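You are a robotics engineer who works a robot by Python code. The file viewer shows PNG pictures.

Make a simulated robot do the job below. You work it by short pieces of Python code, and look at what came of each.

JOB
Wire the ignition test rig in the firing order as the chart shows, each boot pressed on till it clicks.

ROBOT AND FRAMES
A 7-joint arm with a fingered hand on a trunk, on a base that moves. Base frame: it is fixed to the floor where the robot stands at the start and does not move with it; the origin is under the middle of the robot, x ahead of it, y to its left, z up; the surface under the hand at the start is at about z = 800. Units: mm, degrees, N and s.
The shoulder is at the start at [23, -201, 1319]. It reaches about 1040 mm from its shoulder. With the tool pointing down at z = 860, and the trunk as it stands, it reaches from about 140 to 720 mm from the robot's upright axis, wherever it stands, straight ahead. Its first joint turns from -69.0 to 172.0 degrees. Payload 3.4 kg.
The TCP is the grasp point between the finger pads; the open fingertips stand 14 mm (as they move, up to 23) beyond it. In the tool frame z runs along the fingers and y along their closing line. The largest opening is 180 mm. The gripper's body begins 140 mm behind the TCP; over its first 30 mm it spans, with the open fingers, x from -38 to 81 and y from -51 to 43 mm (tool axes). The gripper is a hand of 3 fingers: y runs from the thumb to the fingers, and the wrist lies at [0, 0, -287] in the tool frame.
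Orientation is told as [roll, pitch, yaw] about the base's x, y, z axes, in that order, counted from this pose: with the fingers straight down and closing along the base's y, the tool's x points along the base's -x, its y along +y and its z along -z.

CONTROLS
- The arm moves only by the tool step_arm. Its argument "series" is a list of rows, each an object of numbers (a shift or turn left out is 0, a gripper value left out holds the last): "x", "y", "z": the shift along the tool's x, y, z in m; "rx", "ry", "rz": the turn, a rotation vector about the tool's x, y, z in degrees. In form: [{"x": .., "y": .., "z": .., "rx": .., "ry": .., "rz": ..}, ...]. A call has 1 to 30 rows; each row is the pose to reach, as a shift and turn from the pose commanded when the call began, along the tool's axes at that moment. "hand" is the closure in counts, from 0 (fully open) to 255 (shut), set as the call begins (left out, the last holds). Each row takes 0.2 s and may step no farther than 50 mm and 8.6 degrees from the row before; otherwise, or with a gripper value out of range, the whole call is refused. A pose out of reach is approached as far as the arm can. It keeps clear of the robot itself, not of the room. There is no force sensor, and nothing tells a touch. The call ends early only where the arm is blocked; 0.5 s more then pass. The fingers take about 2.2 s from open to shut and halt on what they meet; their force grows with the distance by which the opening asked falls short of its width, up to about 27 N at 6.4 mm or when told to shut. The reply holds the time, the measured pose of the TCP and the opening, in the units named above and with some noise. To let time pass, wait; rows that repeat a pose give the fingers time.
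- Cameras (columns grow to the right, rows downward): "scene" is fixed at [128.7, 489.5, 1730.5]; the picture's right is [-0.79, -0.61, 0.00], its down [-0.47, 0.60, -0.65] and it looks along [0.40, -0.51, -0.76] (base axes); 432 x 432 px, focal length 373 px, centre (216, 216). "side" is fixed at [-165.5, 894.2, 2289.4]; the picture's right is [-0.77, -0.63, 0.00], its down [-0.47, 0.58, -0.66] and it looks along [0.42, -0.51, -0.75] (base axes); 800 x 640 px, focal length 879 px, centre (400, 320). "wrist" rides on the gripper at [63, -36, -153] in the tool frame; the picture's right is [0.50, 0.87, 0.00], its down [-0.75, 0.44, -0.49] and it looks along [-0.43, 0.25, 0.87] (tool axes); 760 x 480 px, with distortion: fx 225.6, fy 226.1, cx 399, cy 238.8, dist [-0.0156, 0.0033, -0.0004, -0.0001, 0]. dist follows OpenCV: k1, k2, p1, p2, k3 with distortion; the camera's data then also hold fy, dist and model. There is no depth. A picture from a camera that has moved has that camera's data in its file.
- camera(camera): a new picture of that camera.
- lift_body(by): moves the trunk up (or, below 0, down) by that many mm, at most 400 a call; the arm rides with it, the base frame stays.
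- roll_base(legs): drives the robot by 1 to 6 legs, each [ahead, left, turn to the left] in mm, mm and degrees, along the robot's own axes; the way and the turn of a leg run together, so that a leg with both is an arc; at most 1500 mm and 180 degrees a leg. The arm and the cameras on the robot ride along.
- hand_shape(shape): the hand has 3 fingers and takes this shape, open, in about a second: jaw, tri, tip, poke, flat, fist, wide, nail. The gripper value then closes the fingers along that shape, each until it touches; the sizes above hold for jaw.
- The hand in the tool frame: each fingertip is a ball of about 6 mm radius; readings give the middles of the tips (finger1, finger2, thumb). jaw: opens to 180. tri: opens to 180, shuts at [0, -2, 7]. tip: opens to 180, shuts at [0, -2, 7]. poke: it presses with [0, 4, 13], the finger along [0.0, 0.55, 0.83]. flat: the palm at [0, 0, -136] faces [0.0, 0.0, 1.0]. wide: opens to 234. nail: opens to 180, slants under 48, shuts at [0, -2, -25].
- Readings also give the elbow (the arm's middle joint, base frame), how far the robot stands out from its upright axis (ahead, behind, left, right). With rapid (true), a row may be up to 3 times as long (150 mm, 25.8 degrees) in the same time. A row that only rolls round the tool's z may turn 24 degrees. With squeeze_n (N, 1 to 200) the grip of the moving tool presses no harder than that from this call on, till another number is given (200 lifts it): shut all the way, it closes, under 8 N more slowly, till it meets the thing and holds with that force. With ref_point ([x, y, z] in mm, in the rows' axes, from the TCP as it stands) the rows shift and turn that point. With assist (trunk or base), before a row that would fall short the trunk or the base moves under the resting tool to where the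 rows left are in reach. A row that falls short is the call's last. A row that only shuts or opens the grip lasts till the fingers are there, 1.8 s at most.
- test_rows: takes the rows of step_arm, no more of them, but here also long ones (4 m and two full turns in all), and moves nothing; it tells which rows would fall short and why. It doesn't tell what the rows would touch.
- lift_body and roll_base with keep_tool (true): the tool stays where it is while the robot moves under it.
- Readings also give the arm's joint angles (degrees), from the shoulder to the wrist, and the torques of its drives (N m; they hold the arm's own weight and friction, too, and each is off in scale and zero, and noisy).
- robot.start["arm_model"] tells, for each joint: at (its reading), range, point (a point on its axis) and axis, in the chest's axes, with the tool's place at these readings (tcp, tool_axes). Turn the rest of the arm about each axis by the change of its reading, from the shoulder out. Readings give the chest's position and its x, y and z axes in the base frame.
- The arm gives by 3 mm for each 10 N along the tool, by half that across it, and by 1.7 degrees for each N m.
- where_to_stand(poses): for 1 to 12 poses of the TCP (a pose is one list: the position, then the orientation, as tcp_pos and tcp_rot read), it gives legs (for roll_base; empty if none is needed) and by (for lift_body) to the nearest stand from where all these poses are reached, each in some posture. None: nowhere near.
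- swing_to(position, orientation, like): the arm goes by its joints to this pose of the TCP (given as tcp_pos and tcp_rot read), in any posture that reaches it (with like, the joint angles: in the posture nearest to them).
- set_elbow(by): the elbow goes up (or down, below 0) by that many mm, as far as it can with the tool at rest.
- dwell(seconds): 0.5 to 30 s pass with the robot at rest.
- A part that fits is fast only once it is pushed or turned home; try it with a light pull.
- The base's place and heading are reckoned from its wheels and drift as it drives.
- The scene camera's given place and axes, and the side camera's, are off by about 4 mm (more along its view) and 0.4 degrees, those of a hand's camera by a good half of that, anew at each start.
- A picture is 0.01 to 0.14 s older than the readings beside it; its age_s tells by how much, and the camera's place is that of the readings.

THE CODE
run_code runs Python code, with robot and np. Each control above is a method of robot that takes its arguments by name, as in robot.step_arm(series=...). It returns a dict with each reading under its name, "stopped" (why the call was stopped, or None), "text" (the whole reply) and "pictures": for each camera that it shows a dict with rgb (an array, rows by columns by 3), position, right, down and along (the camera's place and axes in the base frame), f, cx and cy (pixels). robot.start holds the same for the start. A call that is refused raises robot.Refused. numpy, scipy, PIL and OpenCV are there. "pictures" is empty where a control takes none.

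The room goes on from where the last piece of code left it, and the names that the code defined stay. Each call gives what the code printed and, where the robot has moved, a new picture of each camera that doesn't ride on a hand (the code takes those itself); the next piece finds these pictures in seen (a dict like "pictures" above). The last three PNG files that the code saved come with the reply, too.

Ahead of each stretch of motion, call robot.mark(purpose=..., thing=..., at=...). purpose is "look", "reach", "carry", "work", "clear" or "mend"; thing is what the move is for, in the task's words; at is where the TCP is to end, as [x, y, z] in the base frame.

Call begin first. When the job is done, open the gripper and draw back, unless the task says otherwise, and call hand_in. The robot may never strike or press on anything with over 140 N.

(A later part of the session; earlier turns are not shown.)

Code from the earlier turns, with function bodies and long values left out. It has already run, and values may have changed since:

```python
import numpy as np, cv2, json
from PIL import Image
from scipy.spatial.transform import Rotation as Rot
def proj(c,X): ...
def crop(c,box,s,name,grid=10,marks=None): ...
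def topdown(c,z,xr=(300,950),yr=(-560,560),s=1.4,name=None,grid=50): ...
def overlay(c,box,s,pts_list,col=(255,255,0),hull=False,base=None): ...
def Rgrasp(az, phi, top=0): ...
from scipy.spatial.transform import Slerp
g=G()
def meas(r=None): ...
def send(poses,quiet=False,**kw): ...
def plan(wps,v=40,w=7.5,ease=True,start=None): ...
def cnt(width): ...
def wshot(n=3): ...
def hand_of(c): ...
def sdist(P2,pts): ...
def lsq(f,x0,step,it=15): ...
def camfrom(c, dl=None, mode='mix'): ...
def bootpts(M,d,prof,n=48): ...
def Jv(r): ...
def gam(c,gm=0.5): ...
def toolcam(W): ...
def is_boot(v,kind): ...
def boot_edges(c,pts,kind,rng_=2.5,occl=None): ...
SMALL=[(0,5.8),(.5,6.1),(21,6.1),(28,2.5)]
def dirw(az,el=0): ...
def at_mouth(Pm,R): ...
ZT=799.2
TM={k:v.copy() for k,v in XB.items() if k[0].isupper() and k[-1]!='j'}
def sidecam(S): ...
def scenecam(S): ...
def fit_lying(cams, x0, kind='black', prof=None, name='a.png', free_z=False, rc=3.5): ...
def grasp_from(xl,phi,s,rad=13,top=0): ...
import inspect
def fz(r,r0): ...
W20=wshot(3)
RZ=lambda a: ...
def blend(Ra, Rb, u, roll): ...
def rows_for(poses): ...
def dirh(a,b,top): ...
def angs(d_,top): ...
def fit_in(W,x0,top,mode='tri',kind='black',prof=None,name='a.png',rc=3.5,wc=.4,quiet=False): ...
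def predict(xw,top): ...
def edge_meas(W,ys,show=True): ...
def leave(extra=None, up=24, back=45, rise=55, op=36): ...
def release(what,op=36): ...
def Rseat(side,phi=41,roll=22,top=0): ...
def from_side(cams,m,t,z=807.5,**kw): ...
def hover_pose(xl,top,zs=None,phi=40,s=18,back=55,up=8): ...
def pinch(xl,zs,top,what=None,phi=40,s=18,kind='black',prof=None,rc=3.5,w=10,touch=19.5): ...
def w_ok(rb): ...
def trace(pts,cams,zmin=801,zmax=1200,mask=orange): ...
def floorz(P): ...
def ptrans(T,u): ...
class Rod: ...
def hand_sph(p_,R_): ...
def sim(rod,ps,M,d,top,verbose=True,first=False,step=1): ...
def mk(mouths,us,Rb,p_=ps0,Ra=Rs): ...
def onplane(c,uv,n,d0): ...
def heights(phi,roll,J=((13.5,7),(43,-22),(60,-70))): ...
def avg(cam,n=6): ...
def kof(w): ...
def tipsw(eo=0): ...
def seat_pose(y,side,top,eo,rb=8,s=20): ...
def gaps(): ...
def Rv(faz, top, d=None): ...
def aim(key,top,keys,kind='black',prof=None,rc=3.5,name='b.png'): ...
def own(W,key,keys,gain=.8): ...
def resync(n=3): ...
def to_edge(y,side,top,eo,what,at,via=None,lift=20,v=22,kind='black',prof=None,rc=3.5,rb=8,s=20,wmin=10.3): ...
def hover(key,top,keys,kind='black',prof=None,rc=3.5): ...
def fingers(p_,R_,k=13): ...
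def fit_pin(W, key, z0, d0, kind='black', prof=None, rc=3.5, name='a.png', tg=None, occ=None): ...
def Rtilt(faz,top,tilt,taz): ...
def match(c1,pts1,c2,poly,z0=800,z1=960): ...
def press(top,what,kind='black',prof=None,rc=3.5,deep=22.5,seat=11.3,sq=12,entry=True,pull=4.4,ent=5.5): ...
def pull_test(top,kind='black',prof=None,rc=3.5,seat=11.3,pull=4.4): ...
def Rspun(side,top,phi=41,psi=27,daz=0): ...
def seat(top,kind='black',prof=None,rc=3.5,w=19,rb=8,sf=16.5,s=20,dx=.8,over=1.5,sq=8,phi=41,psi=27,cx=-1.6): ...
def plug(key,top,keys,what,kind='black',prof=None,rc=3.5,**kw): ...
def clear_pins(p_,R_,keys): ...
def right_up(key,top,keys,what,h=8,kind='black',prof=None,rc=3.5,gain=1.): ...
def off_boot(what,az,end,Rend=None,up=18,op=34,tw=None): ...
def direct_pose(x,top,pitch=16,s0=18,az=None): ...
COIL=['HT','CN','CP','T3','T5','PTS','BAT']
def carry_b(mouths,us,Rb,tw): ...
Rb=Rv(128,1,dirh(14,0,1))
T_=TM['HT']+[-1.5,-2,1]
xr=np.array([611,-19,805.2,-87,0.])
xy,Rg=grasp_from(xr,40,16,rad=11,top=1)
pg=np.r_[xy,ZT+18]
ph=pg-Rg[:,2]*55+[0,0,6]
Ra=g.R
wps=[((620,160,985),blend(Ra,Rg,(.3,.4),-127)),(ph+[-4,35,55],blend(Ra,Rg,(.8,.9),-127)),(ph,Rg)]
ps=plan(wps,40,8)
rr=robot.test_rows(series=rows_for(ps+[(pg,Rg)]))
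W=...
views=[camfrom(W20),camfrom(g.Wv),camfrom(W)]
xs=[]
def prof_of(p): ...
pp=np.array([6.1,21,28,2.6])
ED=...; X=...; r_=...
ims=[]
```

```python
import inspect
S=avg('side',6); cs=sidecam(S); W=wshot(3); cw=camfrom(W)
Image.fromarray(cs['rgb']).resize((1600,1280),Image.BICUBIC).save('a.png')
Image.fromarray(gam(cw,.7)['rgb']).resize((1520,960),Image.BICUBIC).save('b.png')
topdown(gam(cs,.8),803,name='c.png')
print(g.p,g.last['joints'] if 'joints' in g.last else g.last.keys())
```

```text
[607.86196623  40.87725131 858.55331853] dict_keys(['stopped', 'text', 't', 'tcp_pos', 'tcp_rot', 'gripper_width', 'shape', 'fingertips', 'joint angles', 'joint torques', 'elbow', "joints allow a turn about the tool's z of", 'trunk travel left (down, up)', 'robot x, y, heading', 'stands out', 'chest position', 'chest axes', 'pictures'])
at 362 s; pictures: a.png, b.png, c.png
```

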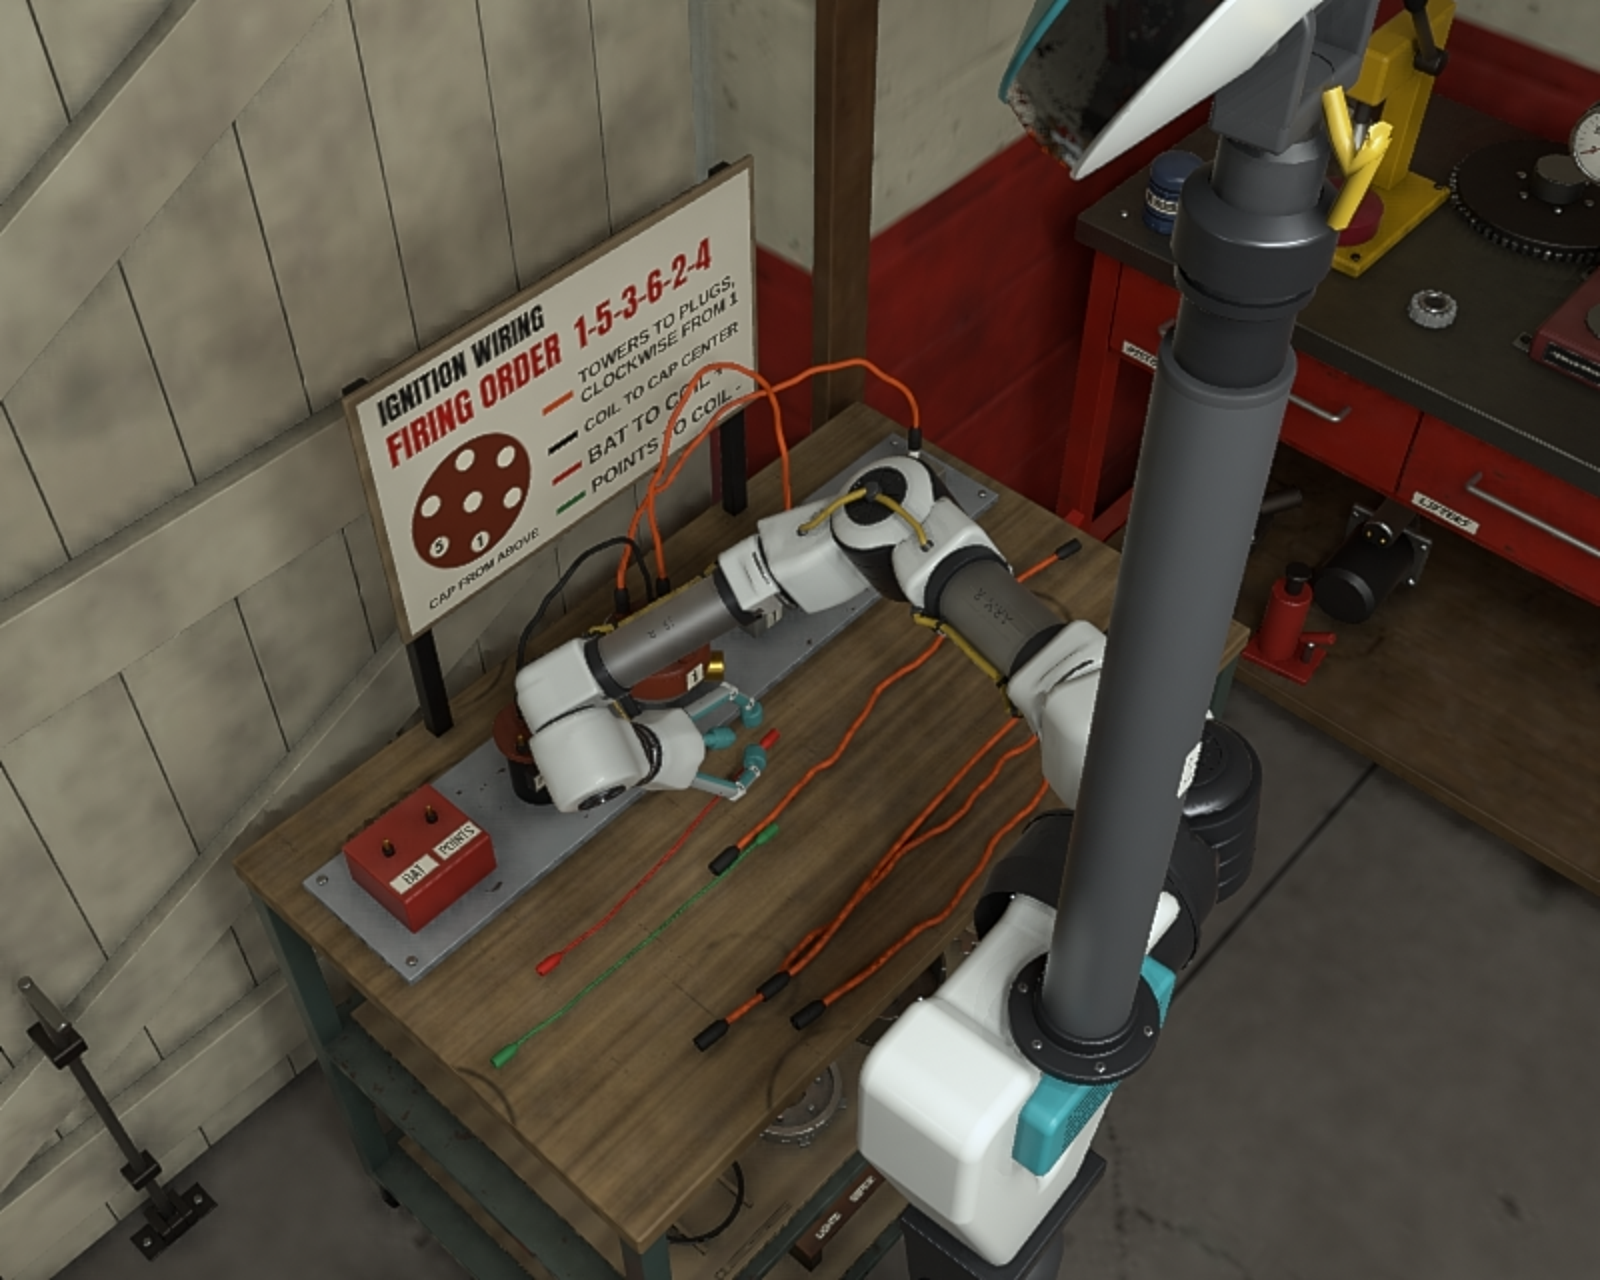

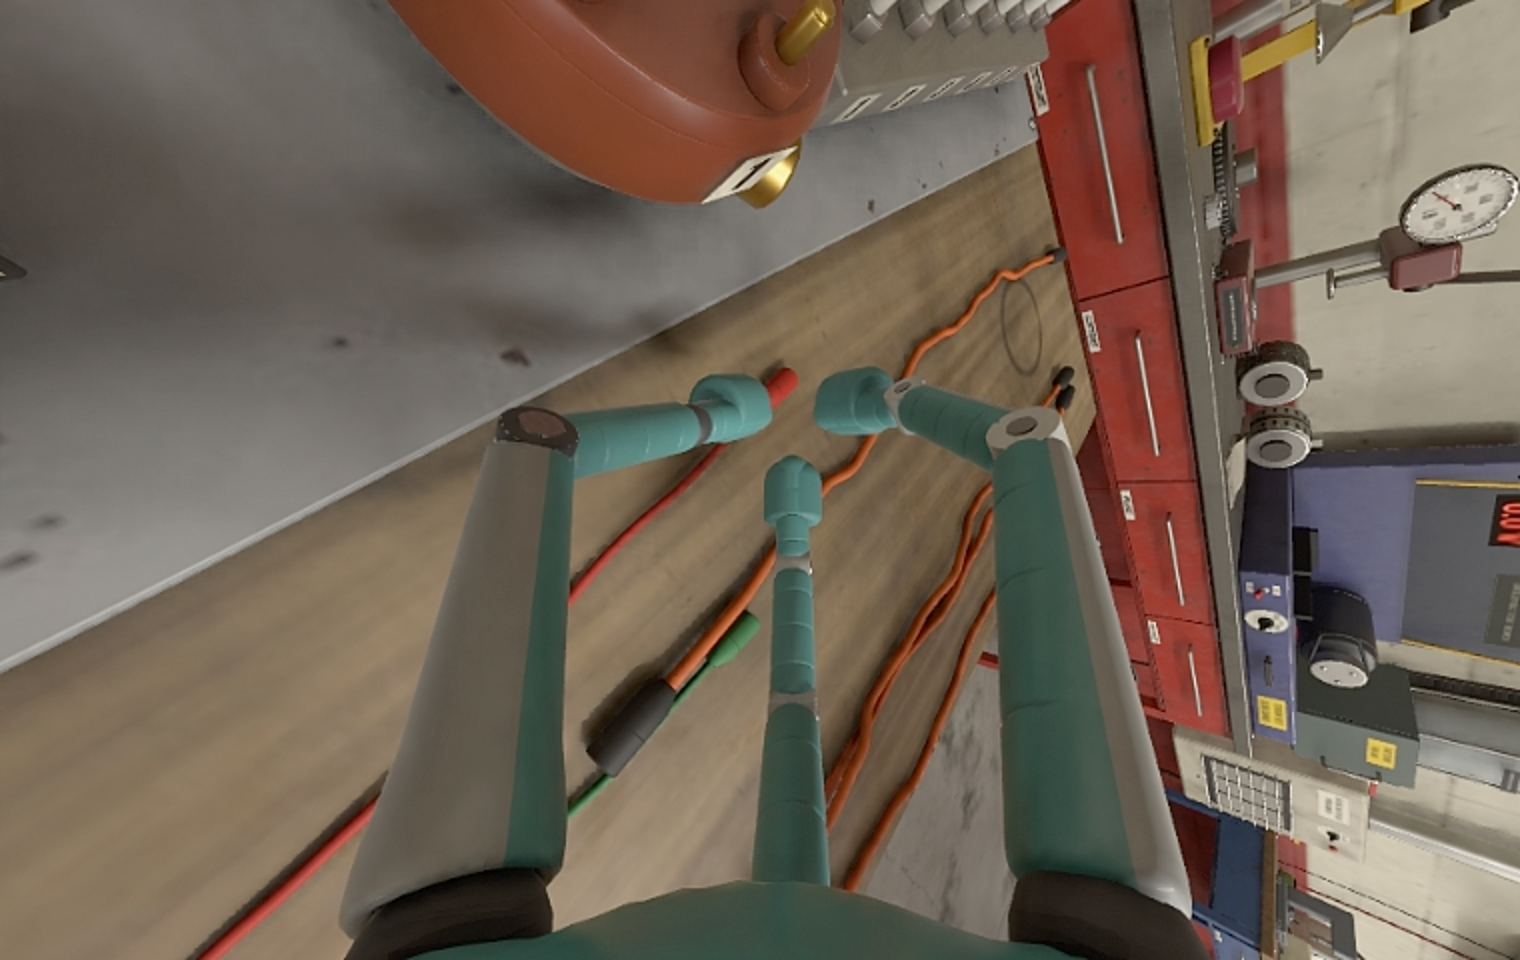

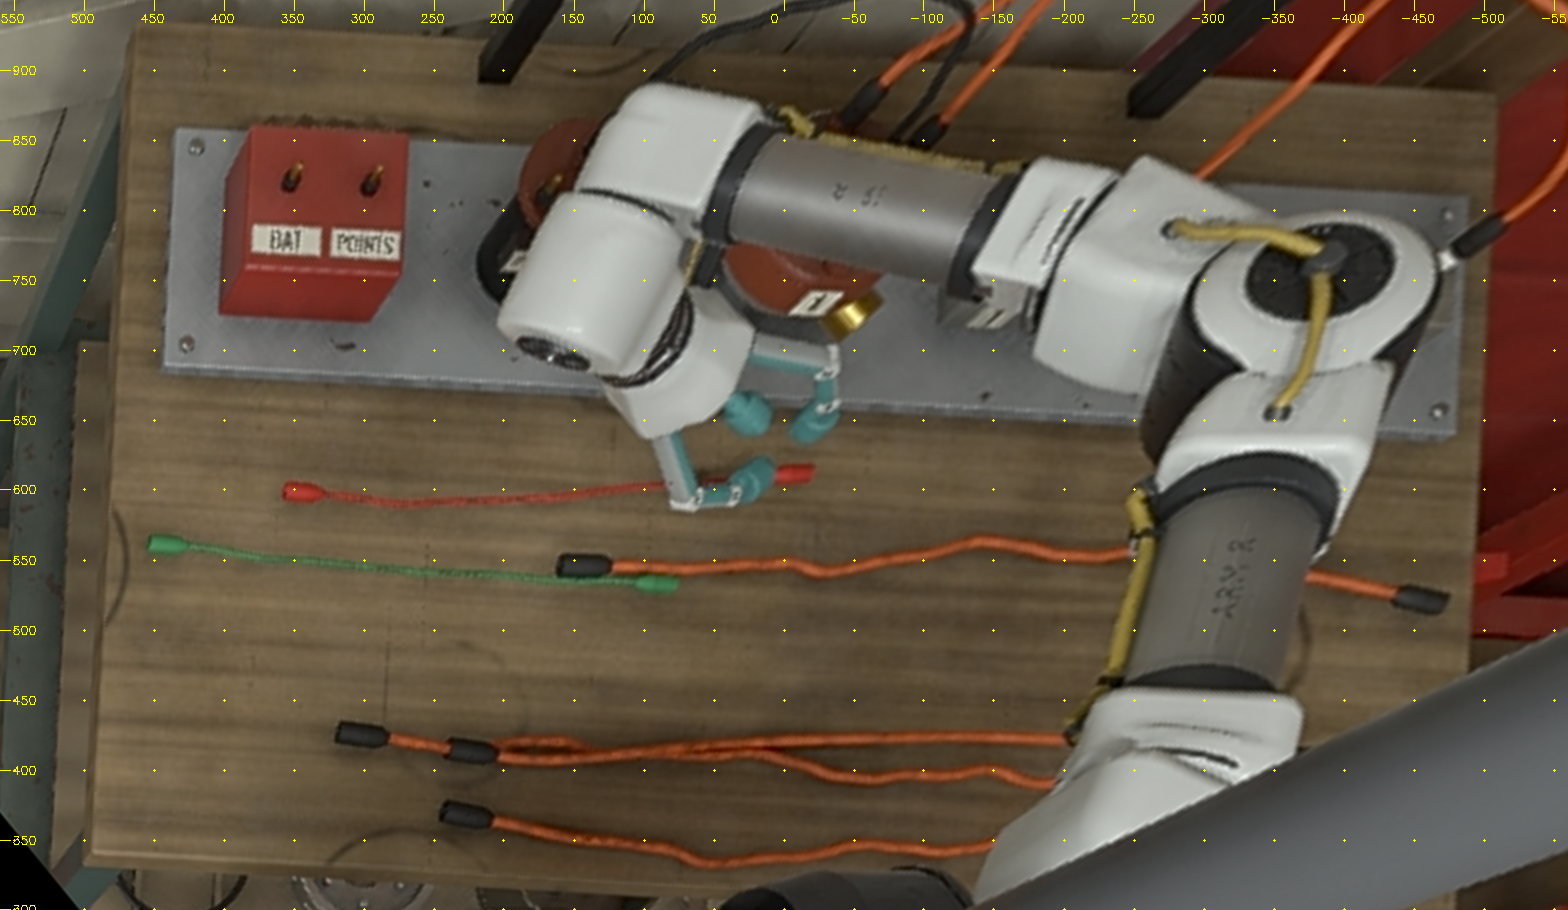

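```python
SMALL=[(0,5.8),(.5,6.07),(20.4,6.07),(27.4,2.8)]
RED=dict(kind='red',prof=SMALL,rc=2); GRN=dict(kind='green',prof=SMALL,rc=2)
print(g.last['fingertips'],g.last['gripper_width'],g.last['joint angles'])
xl=np.array([611.4,-20.2,805.3,-87.1,0])
im=pinch(xl,ZT,1,"red wire's boot",phi=40,s=16,w=3,touch=18.0,**RED)
print(g.last['fingertips'],gaps())
Image.fromarray(np.hstack([crop(gam(g.Wp,.7),(300,140,500,300),3,None,grid=0),im])).save('a.png')
```

```text
[[14.0, 8.1, 7.4], [-13.7, 7.9, 6.4], [0.0, -15.6, 6.8]] 19.8 [82.4, 27.6, -115.7, 77.3, -122.5, 99.8, 24.2]
down err [-0.   0.6  1.1] then [0.7 0.1 2.3] F [0.7 0.1 1.4] w 7.5 tips z [16.9, 8.8, 9.6]
mouth [ 6.34  1.95 17.74] pitch,yaw [ 56.1 -10.1] n 21 6 rms 0.17 s [ 7.6 18.3 14.2] dist [ 7.9 10.9 10.9] under [ -4. -21.]
[[4.0, 2.5, 7.0], [-11.2, 7.7, 7.1], [0.2, -10.7, 6.6]] [ 77. 205.  78.]
at 365 s; pictures: scene, side, a.png
```

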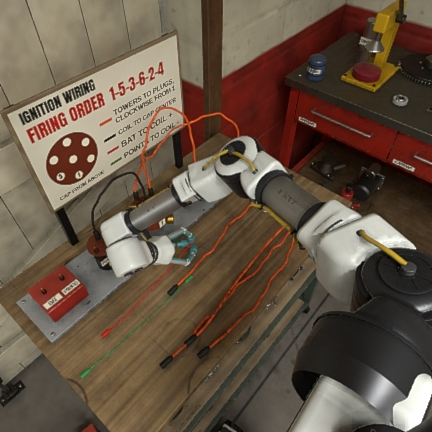

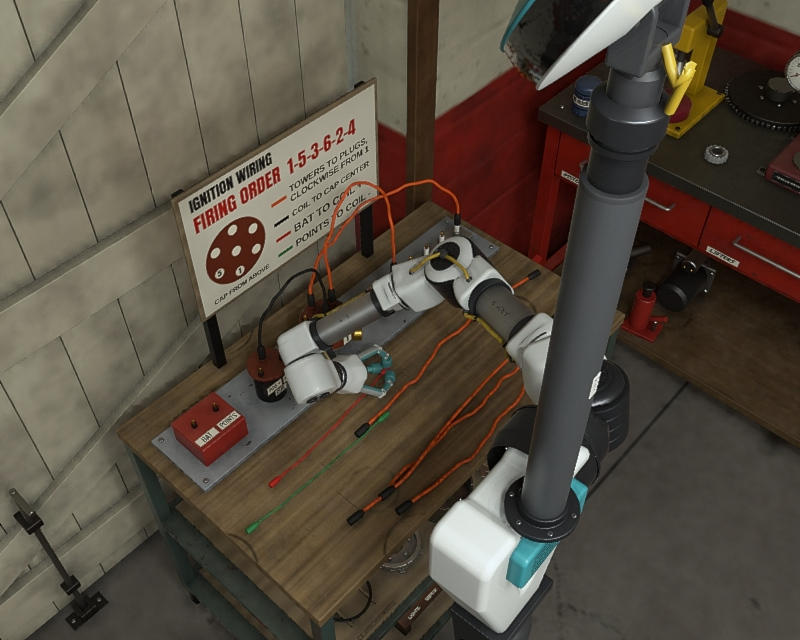

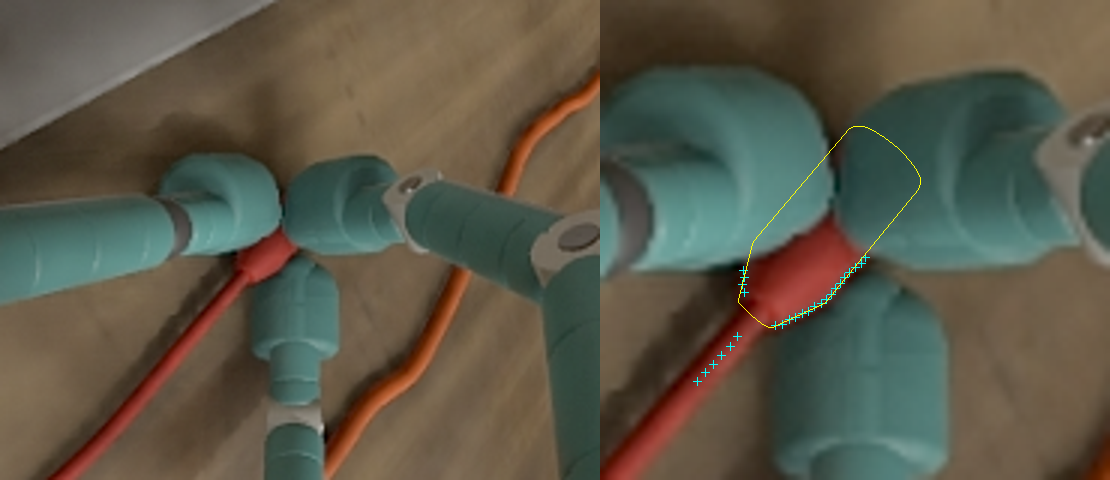

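```python
for p_,R_,r in g.log:
    if r['tcp_pos'][2]<850 and r['gripper_width']<21:
        pm,Rm=meas(r); T=np.array(r['fingertips']); Wt=pm+T@Rm.T
        print(round(r['t'],1),np.round(p_,1),'err',(pm-p_).round(1),'w',r['gripper_width'],'rad',np.linalg.norm(T[:,:2],axis=1).round(1),'z',(Wt[:,2]-ZT).round(1),'el',round(float(np.degrees(np.arcsin(-Rm[2,2])))))
```

```text
15.1 [487.6 156.5 818. ] err [0.3 1.5 2.7] w 0.0 rad [5.6 5.6 0.3] z [20.8 21.2 19.5] el 30
19.0 [487.8 156.5 817.5] err [0.2 1.3 1.7] w 17.9 rad [16.6 15.8 16.1] z [ 7.9  8.  30.2] el 30
20.2 [487.8 156.5 817.5] err [0.9 0.  1.5] w 13.3 rad [15.3 14.4 13.5] z [ 8.2  8.9 27.7] el 30
21.2 [487.8 156.5 817.5] err [ 0.8 -0.1  1.2] w 10.2 rad [14.  14.8 13.5] z [ 9.   9.5 27.4] el 30
22.6 [487.8 151.5 844.5] err [1. 0. 0.] w 11.2 rad [13.3 14.2 10.4] z [35.9 36.  50.7] el 30
25.6 [487.8 151.5 844.5] err [ 1.2 -0.1  0. ] w 8.3 rad [8.8 9.2 3. ] z [40.1 41.8 46.3] el 30
26.6 [487.8 156.5 822. ] err [1.2 0.7 0.4] w 6.7 rad [ 9.9 10.7  9.3] z [16.  16.6 27.6] el 30
36.8 [486.4 161.9 816.8] err [-0.4  0.7  0.7] w 9.9 rad [11.4 13.3  8.6] z [ 9.9  8.8 20.9] el 40
52.6 [589.7 102.5 812. ] err [-0.2  0.4  3.9] w 11.2 rad [12.1 12.3  8.6] z [ 8.3 11.2 20. ] el 36
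54.0 [589.7  99.5 845. ] err [0.7 1.  0.9] w 10.3 rad [12.5 12.9  8. ] z [37.2 39.6 50.2] el 36
56.0 [567.2 219.1 824.9] err [ 0.8  1.6 -0.1] w 8.6 rad [12.6 13.9  6.7] z [17.  18.4 27.3] el 38
58.1 [567.2 219.1 824.9] err [ 0.8  1.5 -0.5] w 18.8 rad [15.3 15.1 13.8] z [15.2 16.2 31.6] el 38
59.3 [567.2 219.1 817.5] err [1.3 1.  1.6] w 19.2 rad [14.5 16.2 13.8] z [11.3 11.3 26.3] el 38
60.8 [564.2 221.6 819. ] err [2.  0.8 2.1] w 18.4 rad [17.  14.6 13.8] z [11.3  9.8 28.3] el 38
62.8 [564.2 221.6 817. ] err [ 1.1 -0.2  0.5] w 8.2 rad [13.3 14.1  5.8] z [10.9  9.5 18.7] el 38
64.1 [564.2 218.6 848. ] err [ 1.4  2.  -1.4] w 6.0 rad [11.1 13.3  2.8] z [39.6 38.9 45.6] el 38
65.8 [668.  220.8 833.4] err [ 1.6 -0.4  1.2] w 0.0 rad [7.1 7.1 3.6] z [30.9 25.5 33.3] el 38
69.2 [607.  220.6 816.5] err [1.1 1.6 3.9] w 7.9 rad [7.6 6.8 1.1] z [19.  21.7 20. ] el 40
70.8 [607.  220.6 840. ] err [-0.6  3.   1.5] w 11.7 rad [11.2 11.5 12.2] z [33.6 32.8 47.6] el 40
73.9 [606.1 218.8 816.5] err [ 1.4 -0.   0.7] w 11.9 rad [11.7 13.6  9. ] z [ 9.6 10.8 21.1] el 40
75.9 [667.6 218.1 830. ] err [ 1.1 -0.2  0.3] w 11.2 rad [11.7 13.6  9. ] z [27.2 19.5 33.7] el 37
77.2 [669.8 218.1 827.7] err [0.8 0.8 2.5] w 11.3 rad [12.7 12.6  9. ] z [28.1 19.7 33.6] el 37
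78.9 [673.2 218.1 819.4] err [-0.2 -1.2  4.4] w 15.2 rad [13.7 16.3 12.6] z [21.7 11.1 29.3] el 37
80.1 [672.4 218.1 821.2] err [ 1.  -0.9  2.1] w 16.5 rad [10.5 14.2 13. ] z [20.5 10.5 29.4] el 37
117.7 [ 537.8 -294.5  818.8] err [ 0.2 -0.1  1.2] w 15.9 rad [15.3 13.  14. ] z [26.6 11.6 11.7] el 46
137.3 [ 664.3 -282.1  827.3] err [-0.5 -0.4  1.6] w 13.7 rad [ 9.2 13.6 11.6] z [32.8 20.8 20.6] el 40
139.4 [ 644.5 -276.5  831.2] err [-0.1  0.9  0.1] w 13.4 rad [ 9.  13.9 13. ] z [34.2 17.8 27.7] el 37
139.9 [ 646.1 -276.5  828. ] err [-1.2 -0.2  0.6] w 13.4 rad [ 9.  13.9 13. ] z [31.5 15.1 25. ] el 37
141.5 [ 650.6 -276.5  816.9] err [-1.3  4.1  6.3] w 16.5 rad [15.5 15.6 13.7] z [31.1  8.8 19.2] el 37
144.0 [ 641.6 -276.5  839.1] err [-0.5  0.4  2.1] w 13.1 rad [14.6 12.6  9.3] z [47.5 29.4 38. ] el 37
172.6 [580.4 275.1 816.2] err [0.  0.8 1.2] w 13.4 rad [11.8 14.7  9.1] z [10.   8.9 21.3] el 40
175.2 [669.2 219.5 832.5] err [ 1.5  0.6 -0.1] w 12.5 rad [11.8 14.7  9.1] z [29.8 19.4 35.9] el 37
175.8 [670.2 219.5 829.5] err [ 0.7 -0.   0.2] w 12.6 rad [11.8 14.7  9.1] z [27.1 16.7 33.2] el 37
177.4 [674.2 219.5 819.8] err [-1.8 -0.6  5.4] w 16.1 rad [13.6 13.6 11.8] z [23.5 12.7 30.7] el 37
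179.4 [665.2 219.5 842. ] err [ 0.  -0.9 -0.5] w 15.7 rad [11.3 13.1 11.8] z [39.  30.4 46.9] el 38
190.1 [635.7 200.1 815.4] err [-0.2 -0.6  0.1] w 17.5 rad [14.6 13.6 13.1] z [ 7.   7.2 22.2] el 40
191.5 [635.7 200.1 825.4] err [ 0.4 -1.8 -0.9] w 16.6 rad [14.  13.6 13.1] z [15.7 16.2 31.2] el 40
193.9 [669.1 225.  830.6] err [ 0.1  0.4 -0.7] w 16.6 rad [14.  12.9 13.1] z [26.2 18.5 36.2] el 37
194.6 [670.5 225.  826.9] err [ 0.2 -0.7  1.5] w 16.5 rad [14.  12.9 13.1] z [24.8 17.  34.6] el 38
196.1 [674.6 225.  816.8] err [-0.1 -0.6  5.9] w 18.4 rad [12.7 12.3 15.2] z [19.8 11.  29.5] el 37
198.1 [665.6 225.  839.1] err [0.4 1.5 0. ] w 17.4 rad [ 9.8 12.9 11.7] z [38.5 27.7 44.8] el 38
206.2 [672.3 222.3 832.4] err [-0.8 -0.5  0.2] w 16.0 rad [10.9 12.7 10.7] z [29.4 21.4 36.1] el 40
207.1 [672.3 222.3 829. ] err [ 0.   0.1 -0.3] w 16.8 rad [10.9 12.1 10.7] z [25.5 17.3 32.2] el 40
208.7 [671.7 222.9 820.6] err [-0.7  1.1  3.6] w 20.6 rad [13.6 14.5 14.1] z [22.  11.2 30.8] el 40
209.9 [671.7 222.9 817.6] err [-0.3  1.1  4.5] w 20.2 rad [11.3  9.9 15.6] z [20.2 13.2 29.2] el 40
211.7 [671.7 222.9 815.6] err [-1.1  1.8  5.5] w 20.9 rad [10.8 10.6 18.2] z [21.9 12.2 30.4] el 40
213.2 [663.2 223.4 837. ] err [-0.4 -0.7 -0.9] w 19.3 rad [11.3 11.6 15.2] z [33.1 25.9 43.6] el 40
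242.6 [634.1 -43.6 815.7] err [-2.8 -2.3  3.1] w 15.9 rad [13.5 13.7 11.1] z [12.6 10.  24.2] el 43
245.2 [655.4 -57.  832.3] err [-0.4  0.   0.4] w 15.9 rad [13.2 13.9 11.1] z [29.4 20.5 37.4] el 41
245.8 [655.7 -57.7 829.1] err [-0.2  0.4  0.5] w 15.6 rad [13.5 13.9 11.1] z [27.7 17.4 34.3] el 41
247.5 [657.8 -55.1 818.6] err [ 0.1 -1.5  4.6] w 18.0 rad [14.5 14.8 15.9] z [21.  10.2 29.9] el 41
248.3 [657.8 -55.1 816.2] err [ 0.3 -1.2  6.6] w 19.5 rad [14.9 14.8 15.9] z [20.5  9.8 29.5] el 40
249.4 [657.8 -55.1 818.2] err [ 1.4 -0.3  2.6] w 18.1 rad [12.5  9.9 15.1] z [20.1 10.9 28.3] el 40
250.6 [648.5 -54.6 840.5] err [-0.1  0.  -0.9] w 16.6 rad [13.   9.9 13.7] z [36.5 29.7 45.5] el 41
280.4 [563. -90. 820.] err [-0.6  0.8  0.6] w 0.1 rad [6.9 6.7 5.4] z [14.4 13.7 12.5] el 86
289.8 [573.5   9.5 815.4] err [-0.8 -1.3  1.3] w 13.4 rad [13.1 13.3 10. ] z [ 8.6  7.9 21.1] el 41
292.4 [656.2 -51.9 831.8] err [-0.3  0.4  0.5] w 13.4 rad [13.1 13.3 10. ] z [29.  19.9 36.2] el 41
292.8 [655.3 -52.2 827.8] err [-0.6  0.3  0.9] w 13.5 rad [13.1 13.3 10. ] z [25.4 16.3 32.6] el 41
294.4 [657.1 -50.5 818.4] err [-0.1 -2.3  5.1] w 18.3 rad [15.8 14.9 12.3] z [20.1 11.  28.9] el 40
295.6 [657.1 -50.5 820.4] err [ 1.1 -1.7  3.8] w 18.7 rad [11.4 12.9 13.5] z [20.4 13.  30.2] el 40
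297.1 [647.8 -50.  842.7] err [ 0.8 -0.4 -0.3] w 16.4 rad [11.4 12.9 12.2] z [38.6 31.2 47.6] el 41
298.4 [659.5 -54.  827.9] err [-0.5 -0.5  0.4] w 16.2 rad [11.6 13.4 12.2] z [25.6 16.7 34.1] el 38
299.0 [659.7 -54.2 824.7] err [0.6 0.2 2.7] w 15.3 rad [11.2 13.4 10.9] z [24.5 15.8 31.9] el 38
300.7 [659.9 -50.1 817.7] err [-0.1 -2.5  6.2] w 18.1 rad [12.3 12.8 13.3] z [22.3 14.  31.1] el 38
301.4 [659.9 -50.1 815.4] err [ 0.4 -2.5  8. ] w 19.7 rad [12.  12.8 13.3] z [22.2 13.4 30.7] el 37
302.9 [650.2 -49.6 841.8] err [0.1 0.8 1.2] w 16.5 rad [11.7 11.8 11.2] z [41.  34.8 48.3] el 38
307.2 [658.8 -52.4 827.3] err [-0.9  0.7  0.3] w 16.7 rad [11.9 12.7 10.2] z [26.  17.8 32.4] el 38
308.2 [658.5 -53.  826.1] err [0.1 0.5 2.1] w 16.8 rad [12.3 12.7 10.2] z [26.5 18.4 33. ] el 38
310.1 [659.1 -52.  821.4] err [-1.4 -0.6  1.9] w 20.3 rad [13.  13.4 11.6] z [20.4 13.8 29. ] el 41
311.3 [659.1 -52.  822.4] err [-0.9 -0.9  0.4] w 18.5 rad [13.  11.1 11.6] z [19.9 14.4 28.5] el 41
312.5 [652.8 -52.  846.4] err [ 0.9 -0.7 -0.5] w 18.1 rad [13.  11.6 11.6] z [43.  37.1 51.5] el 41
342.6 [ 638.  -202.5  825.1] err [ 0.  -1.9  2.4] w 13.8 rad [10.8 13.  11.7] z [23.6 19.8 20.1] el 79
343.7 [ 634.  -202.5  845.1] err [ 0.5 -3.2  1.3] w 13.9 rad [10.8 13.  11.7] z [42.5 38.7 39. ] el 79
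363.3 [610.5  -3.  817.2] err [-0.   0.6  1.1] w 19.8 rad [16.2 15.8 15.6] z [26.7  9.   8.7] el 40
364.9 [610.5  -3.  814.7] err [0.7 0.1 2.3] w 7.5 rad [ 4.7 13.6 10.7] z [16.9  8.8  9.6] el 40
at 365 s; pictures: none, as the robot has not moved
```

```python
robot.mark(purpose="carry",thing="red wire's boot to coil +",at=[740,222,960])
p0=g.p.copy(); R_=g.R.copy()
send([(p0+[0,dy,z],R_) for dy,z in ((0,1.5),(0,5),(1,13),(3,24))],quiet=True)
W=wshot(2); x0=np.r_[predict(np.array([611.4,-17.2,829.3+1,-87.1,0]),1)]
im=fit_in(W,x0,1,'pinch',name=None,**RED); print(g.last['fingertips'],g.last['gripper_width'],gaps(),g.last['t'])
Image.fromarray(np.hstack([crop(gam(W,.7),(300,140,500,300),3,None,grid=0),im])).save('a.png')
```

```text
mouth [ 4.73  0.5  20.4 ] pitch,yaw [ 65.1 -14.1] n 19 6 rms 0.2 s [ 8.5 18.  12.1] dist [12.  12.4 12.5] under [-33. -49.]
[[1.7, 0.7, 6.0], [-11.1, 7.2, 6.9], [-0.2, -9.3, 6.9]] 6.4 [ 53. 261.  46.] 366.2
at 366 s; pictures: scene, side, a.png
```

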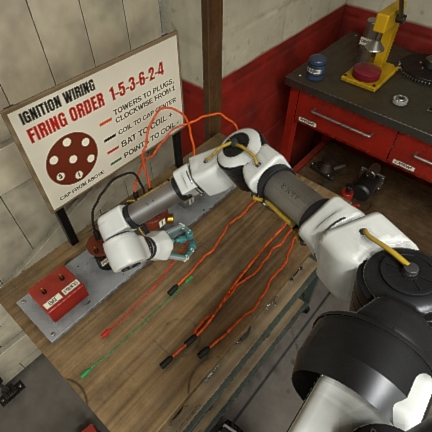

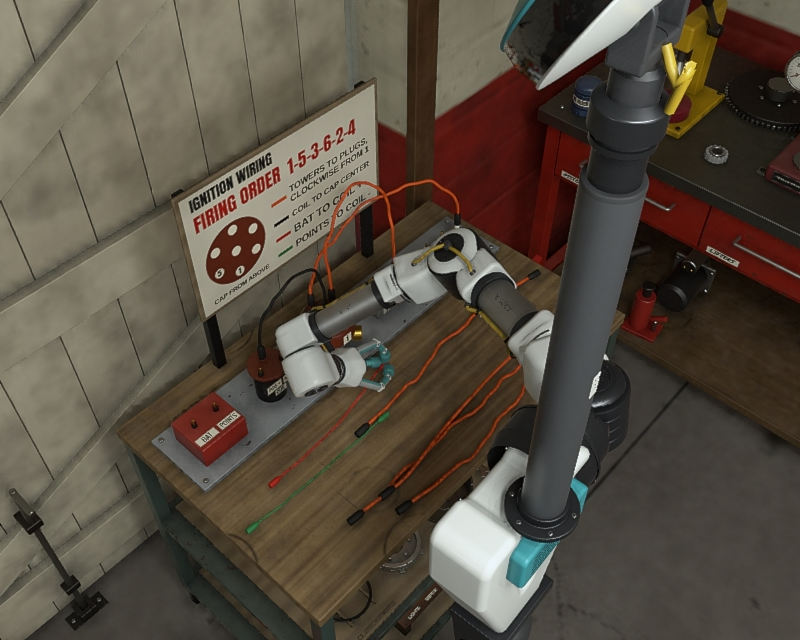

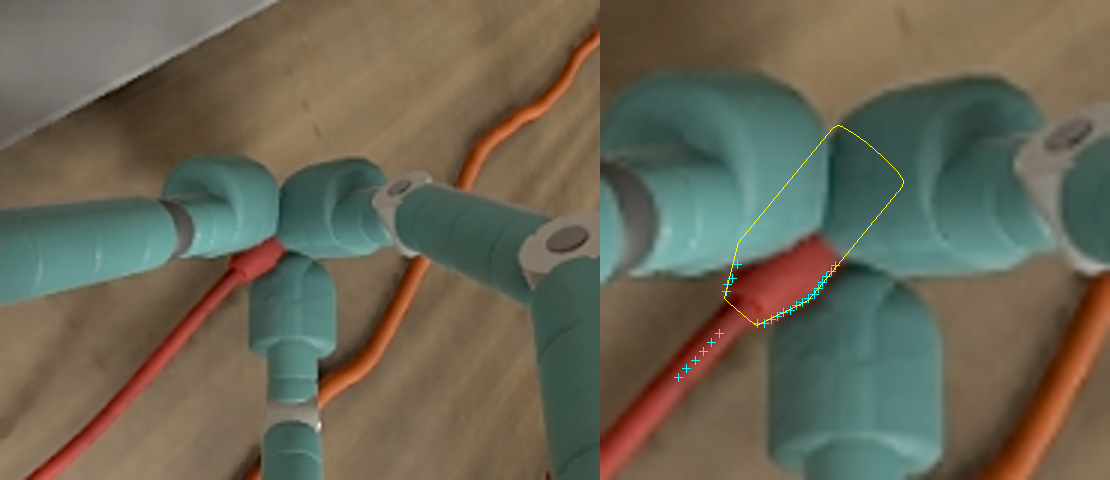

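```python
S=avg('side',6); cs=sidecam(S); Sc=avg('scene',6); cc=scenecam(Sc); W2=wshot(3)
pm,Rm=meas(); q=proj(cs,pm); q2=proj(cc,pm)
Wt=pm+np.array(g.last['fingertips'])@Rm.T
a=crop(gam(cs,.7),(q[0]-30,q[1]-30,q[0]+30,q[1]+30),10,None,marks=proj(cs,Wt)); b=crop(gam(cc,.7),(q2[0]-20,q2[1]-20,q2[0]+20,q2[1]+20),15,None,marks=proj(cc,Wt))
Image.fromarray(np.hstack([a,b])).save('a.png')
ct=toolcam(W2)
Image.fromarray(np.hstack([crop(gam(w_,.7),(360,190,430,260),8,None,marks=proj(ct,np.array(t_))) for w_,t_ in ((g.Wp,[[4.0, 2.5, 7.0], [-11.2, 7.7, 7.1], [0.2, -10.7, 6.6]]),(W2,g.last['fingertips']))])).save('b.png')
print(g.last['fingertips'],Wt.round(1))
```

```text
[[1.7, 0.7, 6.0], [-11.1, 7.2, 6.9], [-0.2, -9.3, 6.9]] [[611.8  -6.6 837.5]
 [599.6  -2.9 831. ]
 [619.4  -2.7 831.9]]
at 366 s; pictures: a.png, b.png
```

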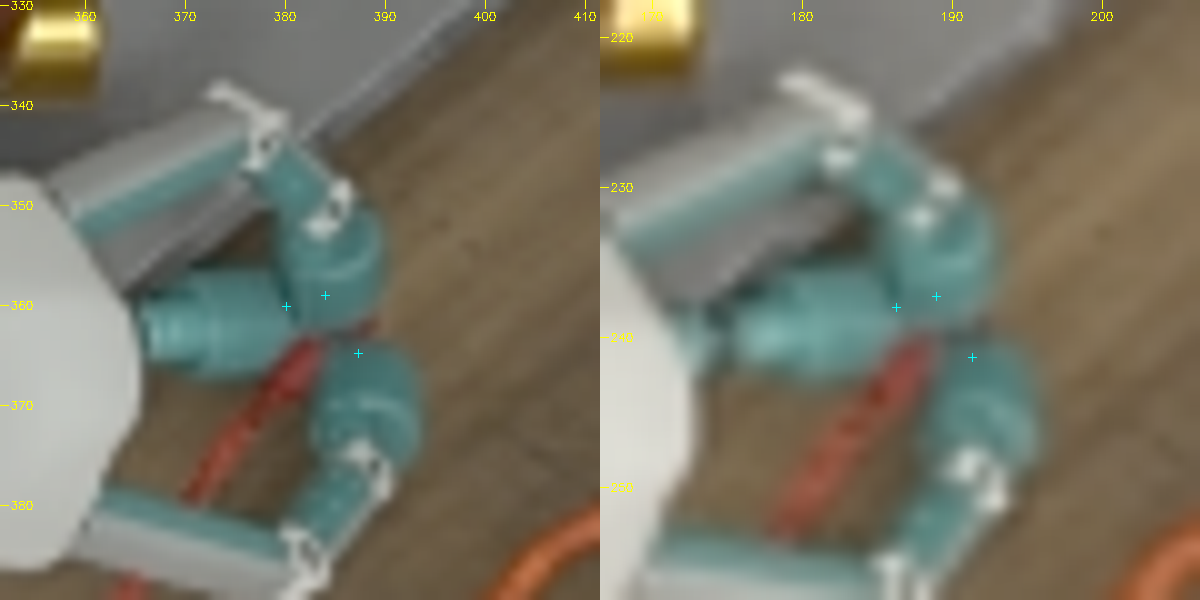

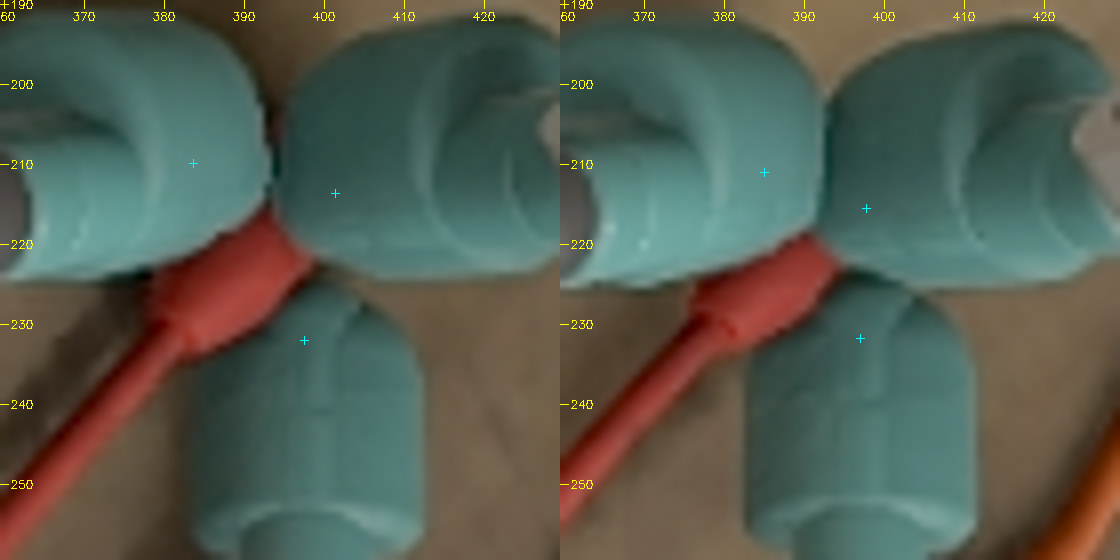

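```python
def tdir(top): return RZ(120*top)@np.array([0,-1.,0])
def at_mid(P,R,top,r): return (np.array(P,float)-R@(-r/2*tdir(top)+[0,0,7]),R)
print(tdir(1))
R46=Rgrasp(-87.1,46,1); Sf=Slerp([0,1],Rot.from_matrix([g.R,R46]))
Pm0=g.p+g.R@(-6*tdir(1)+[0,0,7]); P1=np.array([610.5,-3,ZT+9.5]); print(Pm0)
robot.mark(purpose="mend",thing="red wire's boot",at=list(at_mid(P1,R46,1,12)[0].round()))
send([at_mid(Pm0+(P1-Pm0)*u,Sf(min(1,u*1.2)).as_matrix(),1,12) for u in (.3,.65,.9,1)],quiet=True)
send([at_mid(P1+[0,0,1.],R46,1,16.5)]*3,hand=cnt(21),quiet=True)
W=wshot(3); c=camfrom(W); g.Wo=W
x=fit_lying([c],[610.5,-20.2,805.3,-87,0],name='a.png',**RED)
pm,Rm=meas(); print((pm+np.array(g.last['fingertips'])@Rm.T-[0,0,ZT]).round(1),(pm-g.p).round(1),g.last['gripper_width'])
crop(gam(W,.7),(300,140,500,300),4,'b.png',grid=0);
```

```text
[0.8660254 0.5       0.       ]
[610.60677322  -1.5414725  829.60422007]
mouth [608.8 -20.  805.3] az,el [-87.3  -0.6] tail [607.5   7.3 805.6] [60]
[[611.2 -20.5  27.3]
 [595.1  -4.2  10.8]
 [624.3  -3.3  10.2]] [-0.2 -0.9  0. ] 20.7
at 368 s; pictures: scene, side, a.png, b.png
```

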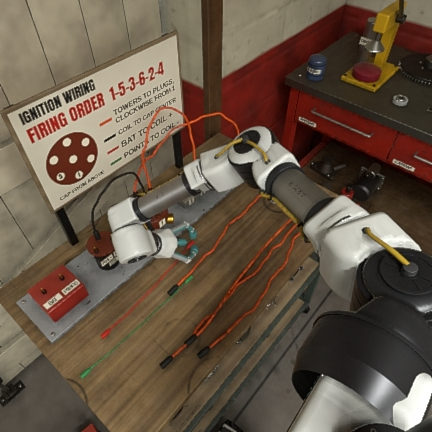

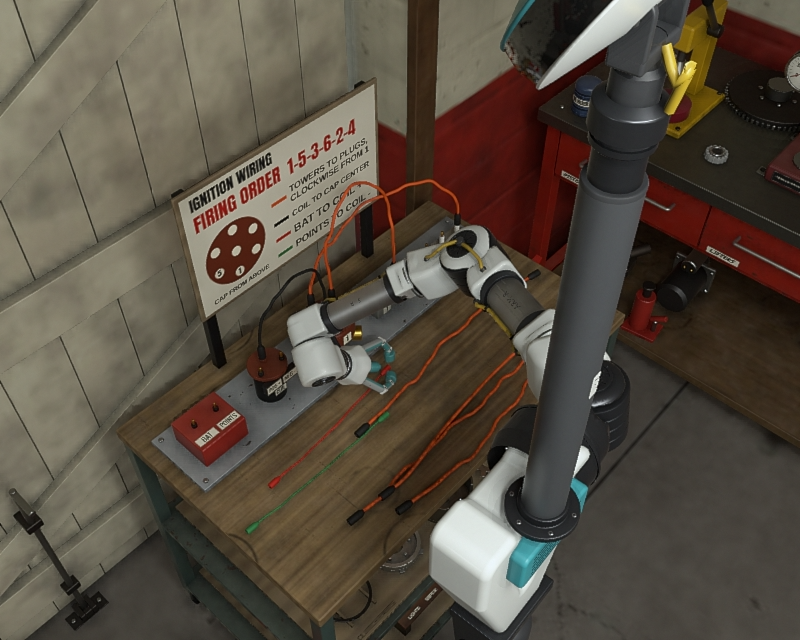

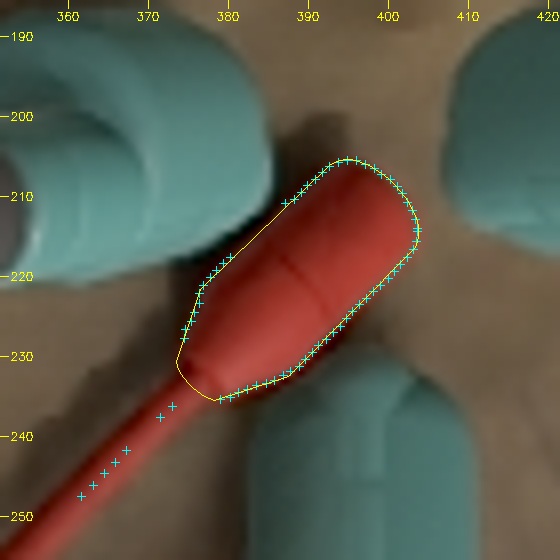

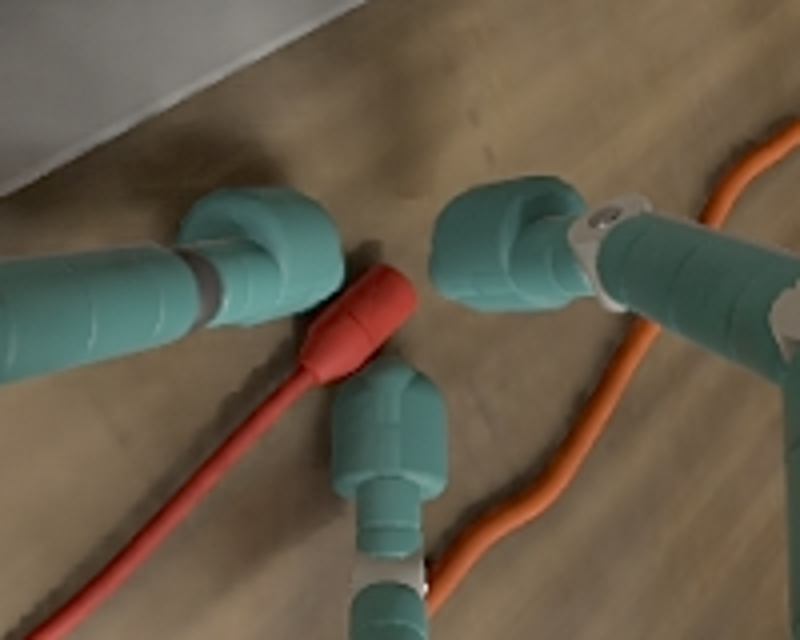

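```python
def tz(n=4):
    W=wshot(n); hp,hR=hand_of(W); pm,Rm=meas(); return W,(pm+np.array(g.last['fingertips'])@Rm.T)[:,2]-ZT,(pm-g.p),(hp-g.p)
P2=np.array([609.2,-2.2,ZT+7.2]); r0=g.last; g.rr0=r0
robot.mark(purpose="reach",thing="red wire's boot",at=list(at_mid(P2,R46,1,16.5)[0].round()))
send([at_mid(P2+[0,0,1.5],R46,1,16.5),at_mid(P2,R46,1,16.5)],quiet=True); r1=g.last; F=fz(g.last,r0); W,zz,e1,e2=tz(); print(F.round(1),zz.round(1),e1.round(1),e2.round(1))
x=fit_lying([camfrom(W)],x,name='a.png',**RED); g.Wo2=W
send([at_mid(P2-[0,0,2],R46,1,16.5)],quiet=True); F=fz(g.last,r1); W,zz,e1,e2=tz(); print(F.round(1),zz.round(1),e1.round(1),e2.round(1))
x=fit_lying([camfrom(W)],x,name='b.png',**RED); g.Wo3=W
```

```text
[-0.1 -0.2  1.4] [23.7  7.4  6.6] [ 0.5  0.9 -0.3] [-0.2  1.2  2.8]
mouth [608.8 -19.3 805.3] az,el [-87.5  -0.7] tail [607.6   8.1 805.7] [62]
[1.3 1.  4.3] [25.   8.1  7.8] [1.3 0.7 3. ] [0.6 2.4 3.2]
mouth [608.7 -19.6 805.5] az,el [-87.5  -0.4] tail [607.5   7.7 805.7] [60]
at 370 s; pictures: scene, side, a.png, b.png
```

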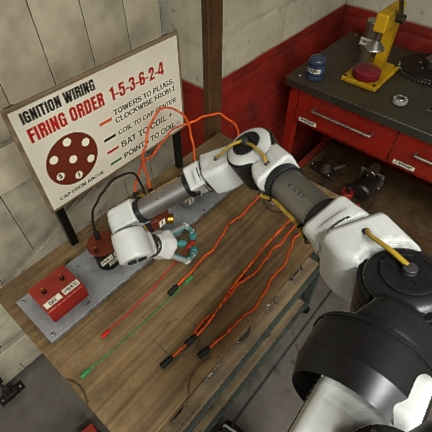

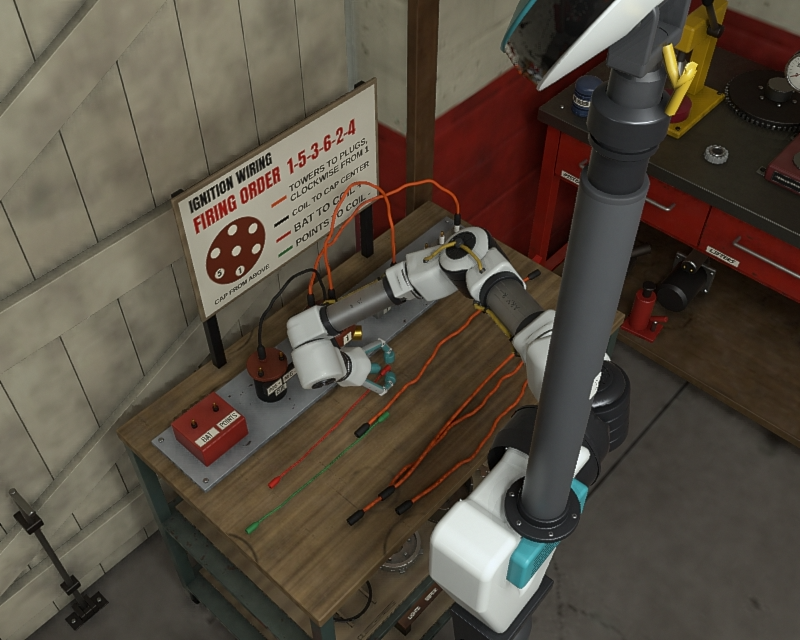

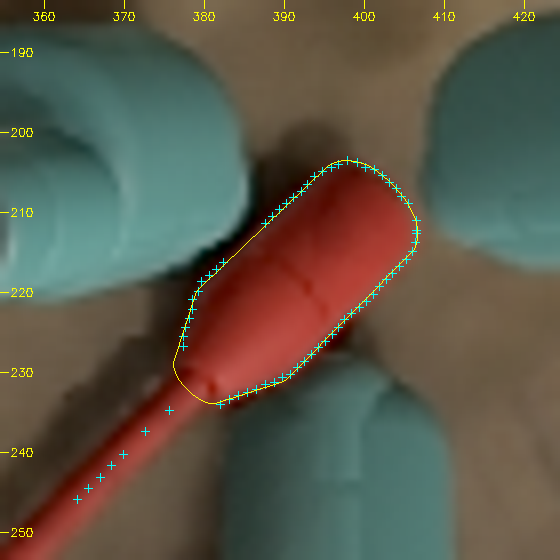

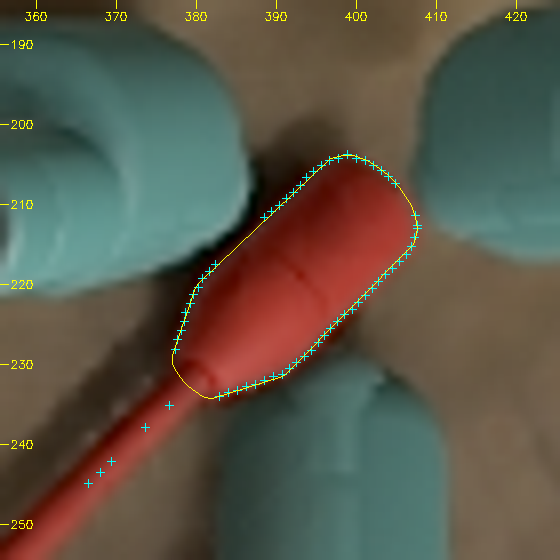

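```python
xw=x.copy(); p0=g.p.copy()
send([(p0+[0,0,.6],R46),(p0+[0,0,.4],R46),(p0,R46),(p0-[0,0,.3],R46),(p0-[0,0,.3],R46)],hand=cnt(12.5),squeeze_n=4,quiet=True)
W,zz,e1,e2=tz(); print(zz.round(1),e1.round(1),e2.round(1),g.last['fingertips'],g.last['gripper_width'],np.linalg.norm(np.array(g.last['fingertips'])[:,:2],axis=1).round(1)); g.Wp=W
x=fit_lying([camfrom(W)],xw,name='a.png',**RED)
pm,Rm=hand_of(camfrom(W)); print(np.r_[Rm.T@(x[:3]-pm),angs(Rm.T@dirw(x[3],x[4]),1)].round(1))
```

```text
[19.6  9.   9.5] [ 0.7 -0.5  1.3] [0.9 2.6 2.1] [[8.2, 3.8, 5.1], [-10.0, 7.2, 6.2], [0.4, -10.9, 5.6]] 15.5 [ 9.  12.3 10.9]
mouth [609.3 -21.6 805.3] az,el [-86.8   0.2] tail [607.8   5.8 805.2] [21]
[ 5.8  0.9 18.3 46.2 -0.8]
at 371 s; pictures: scene, side, a.png
```

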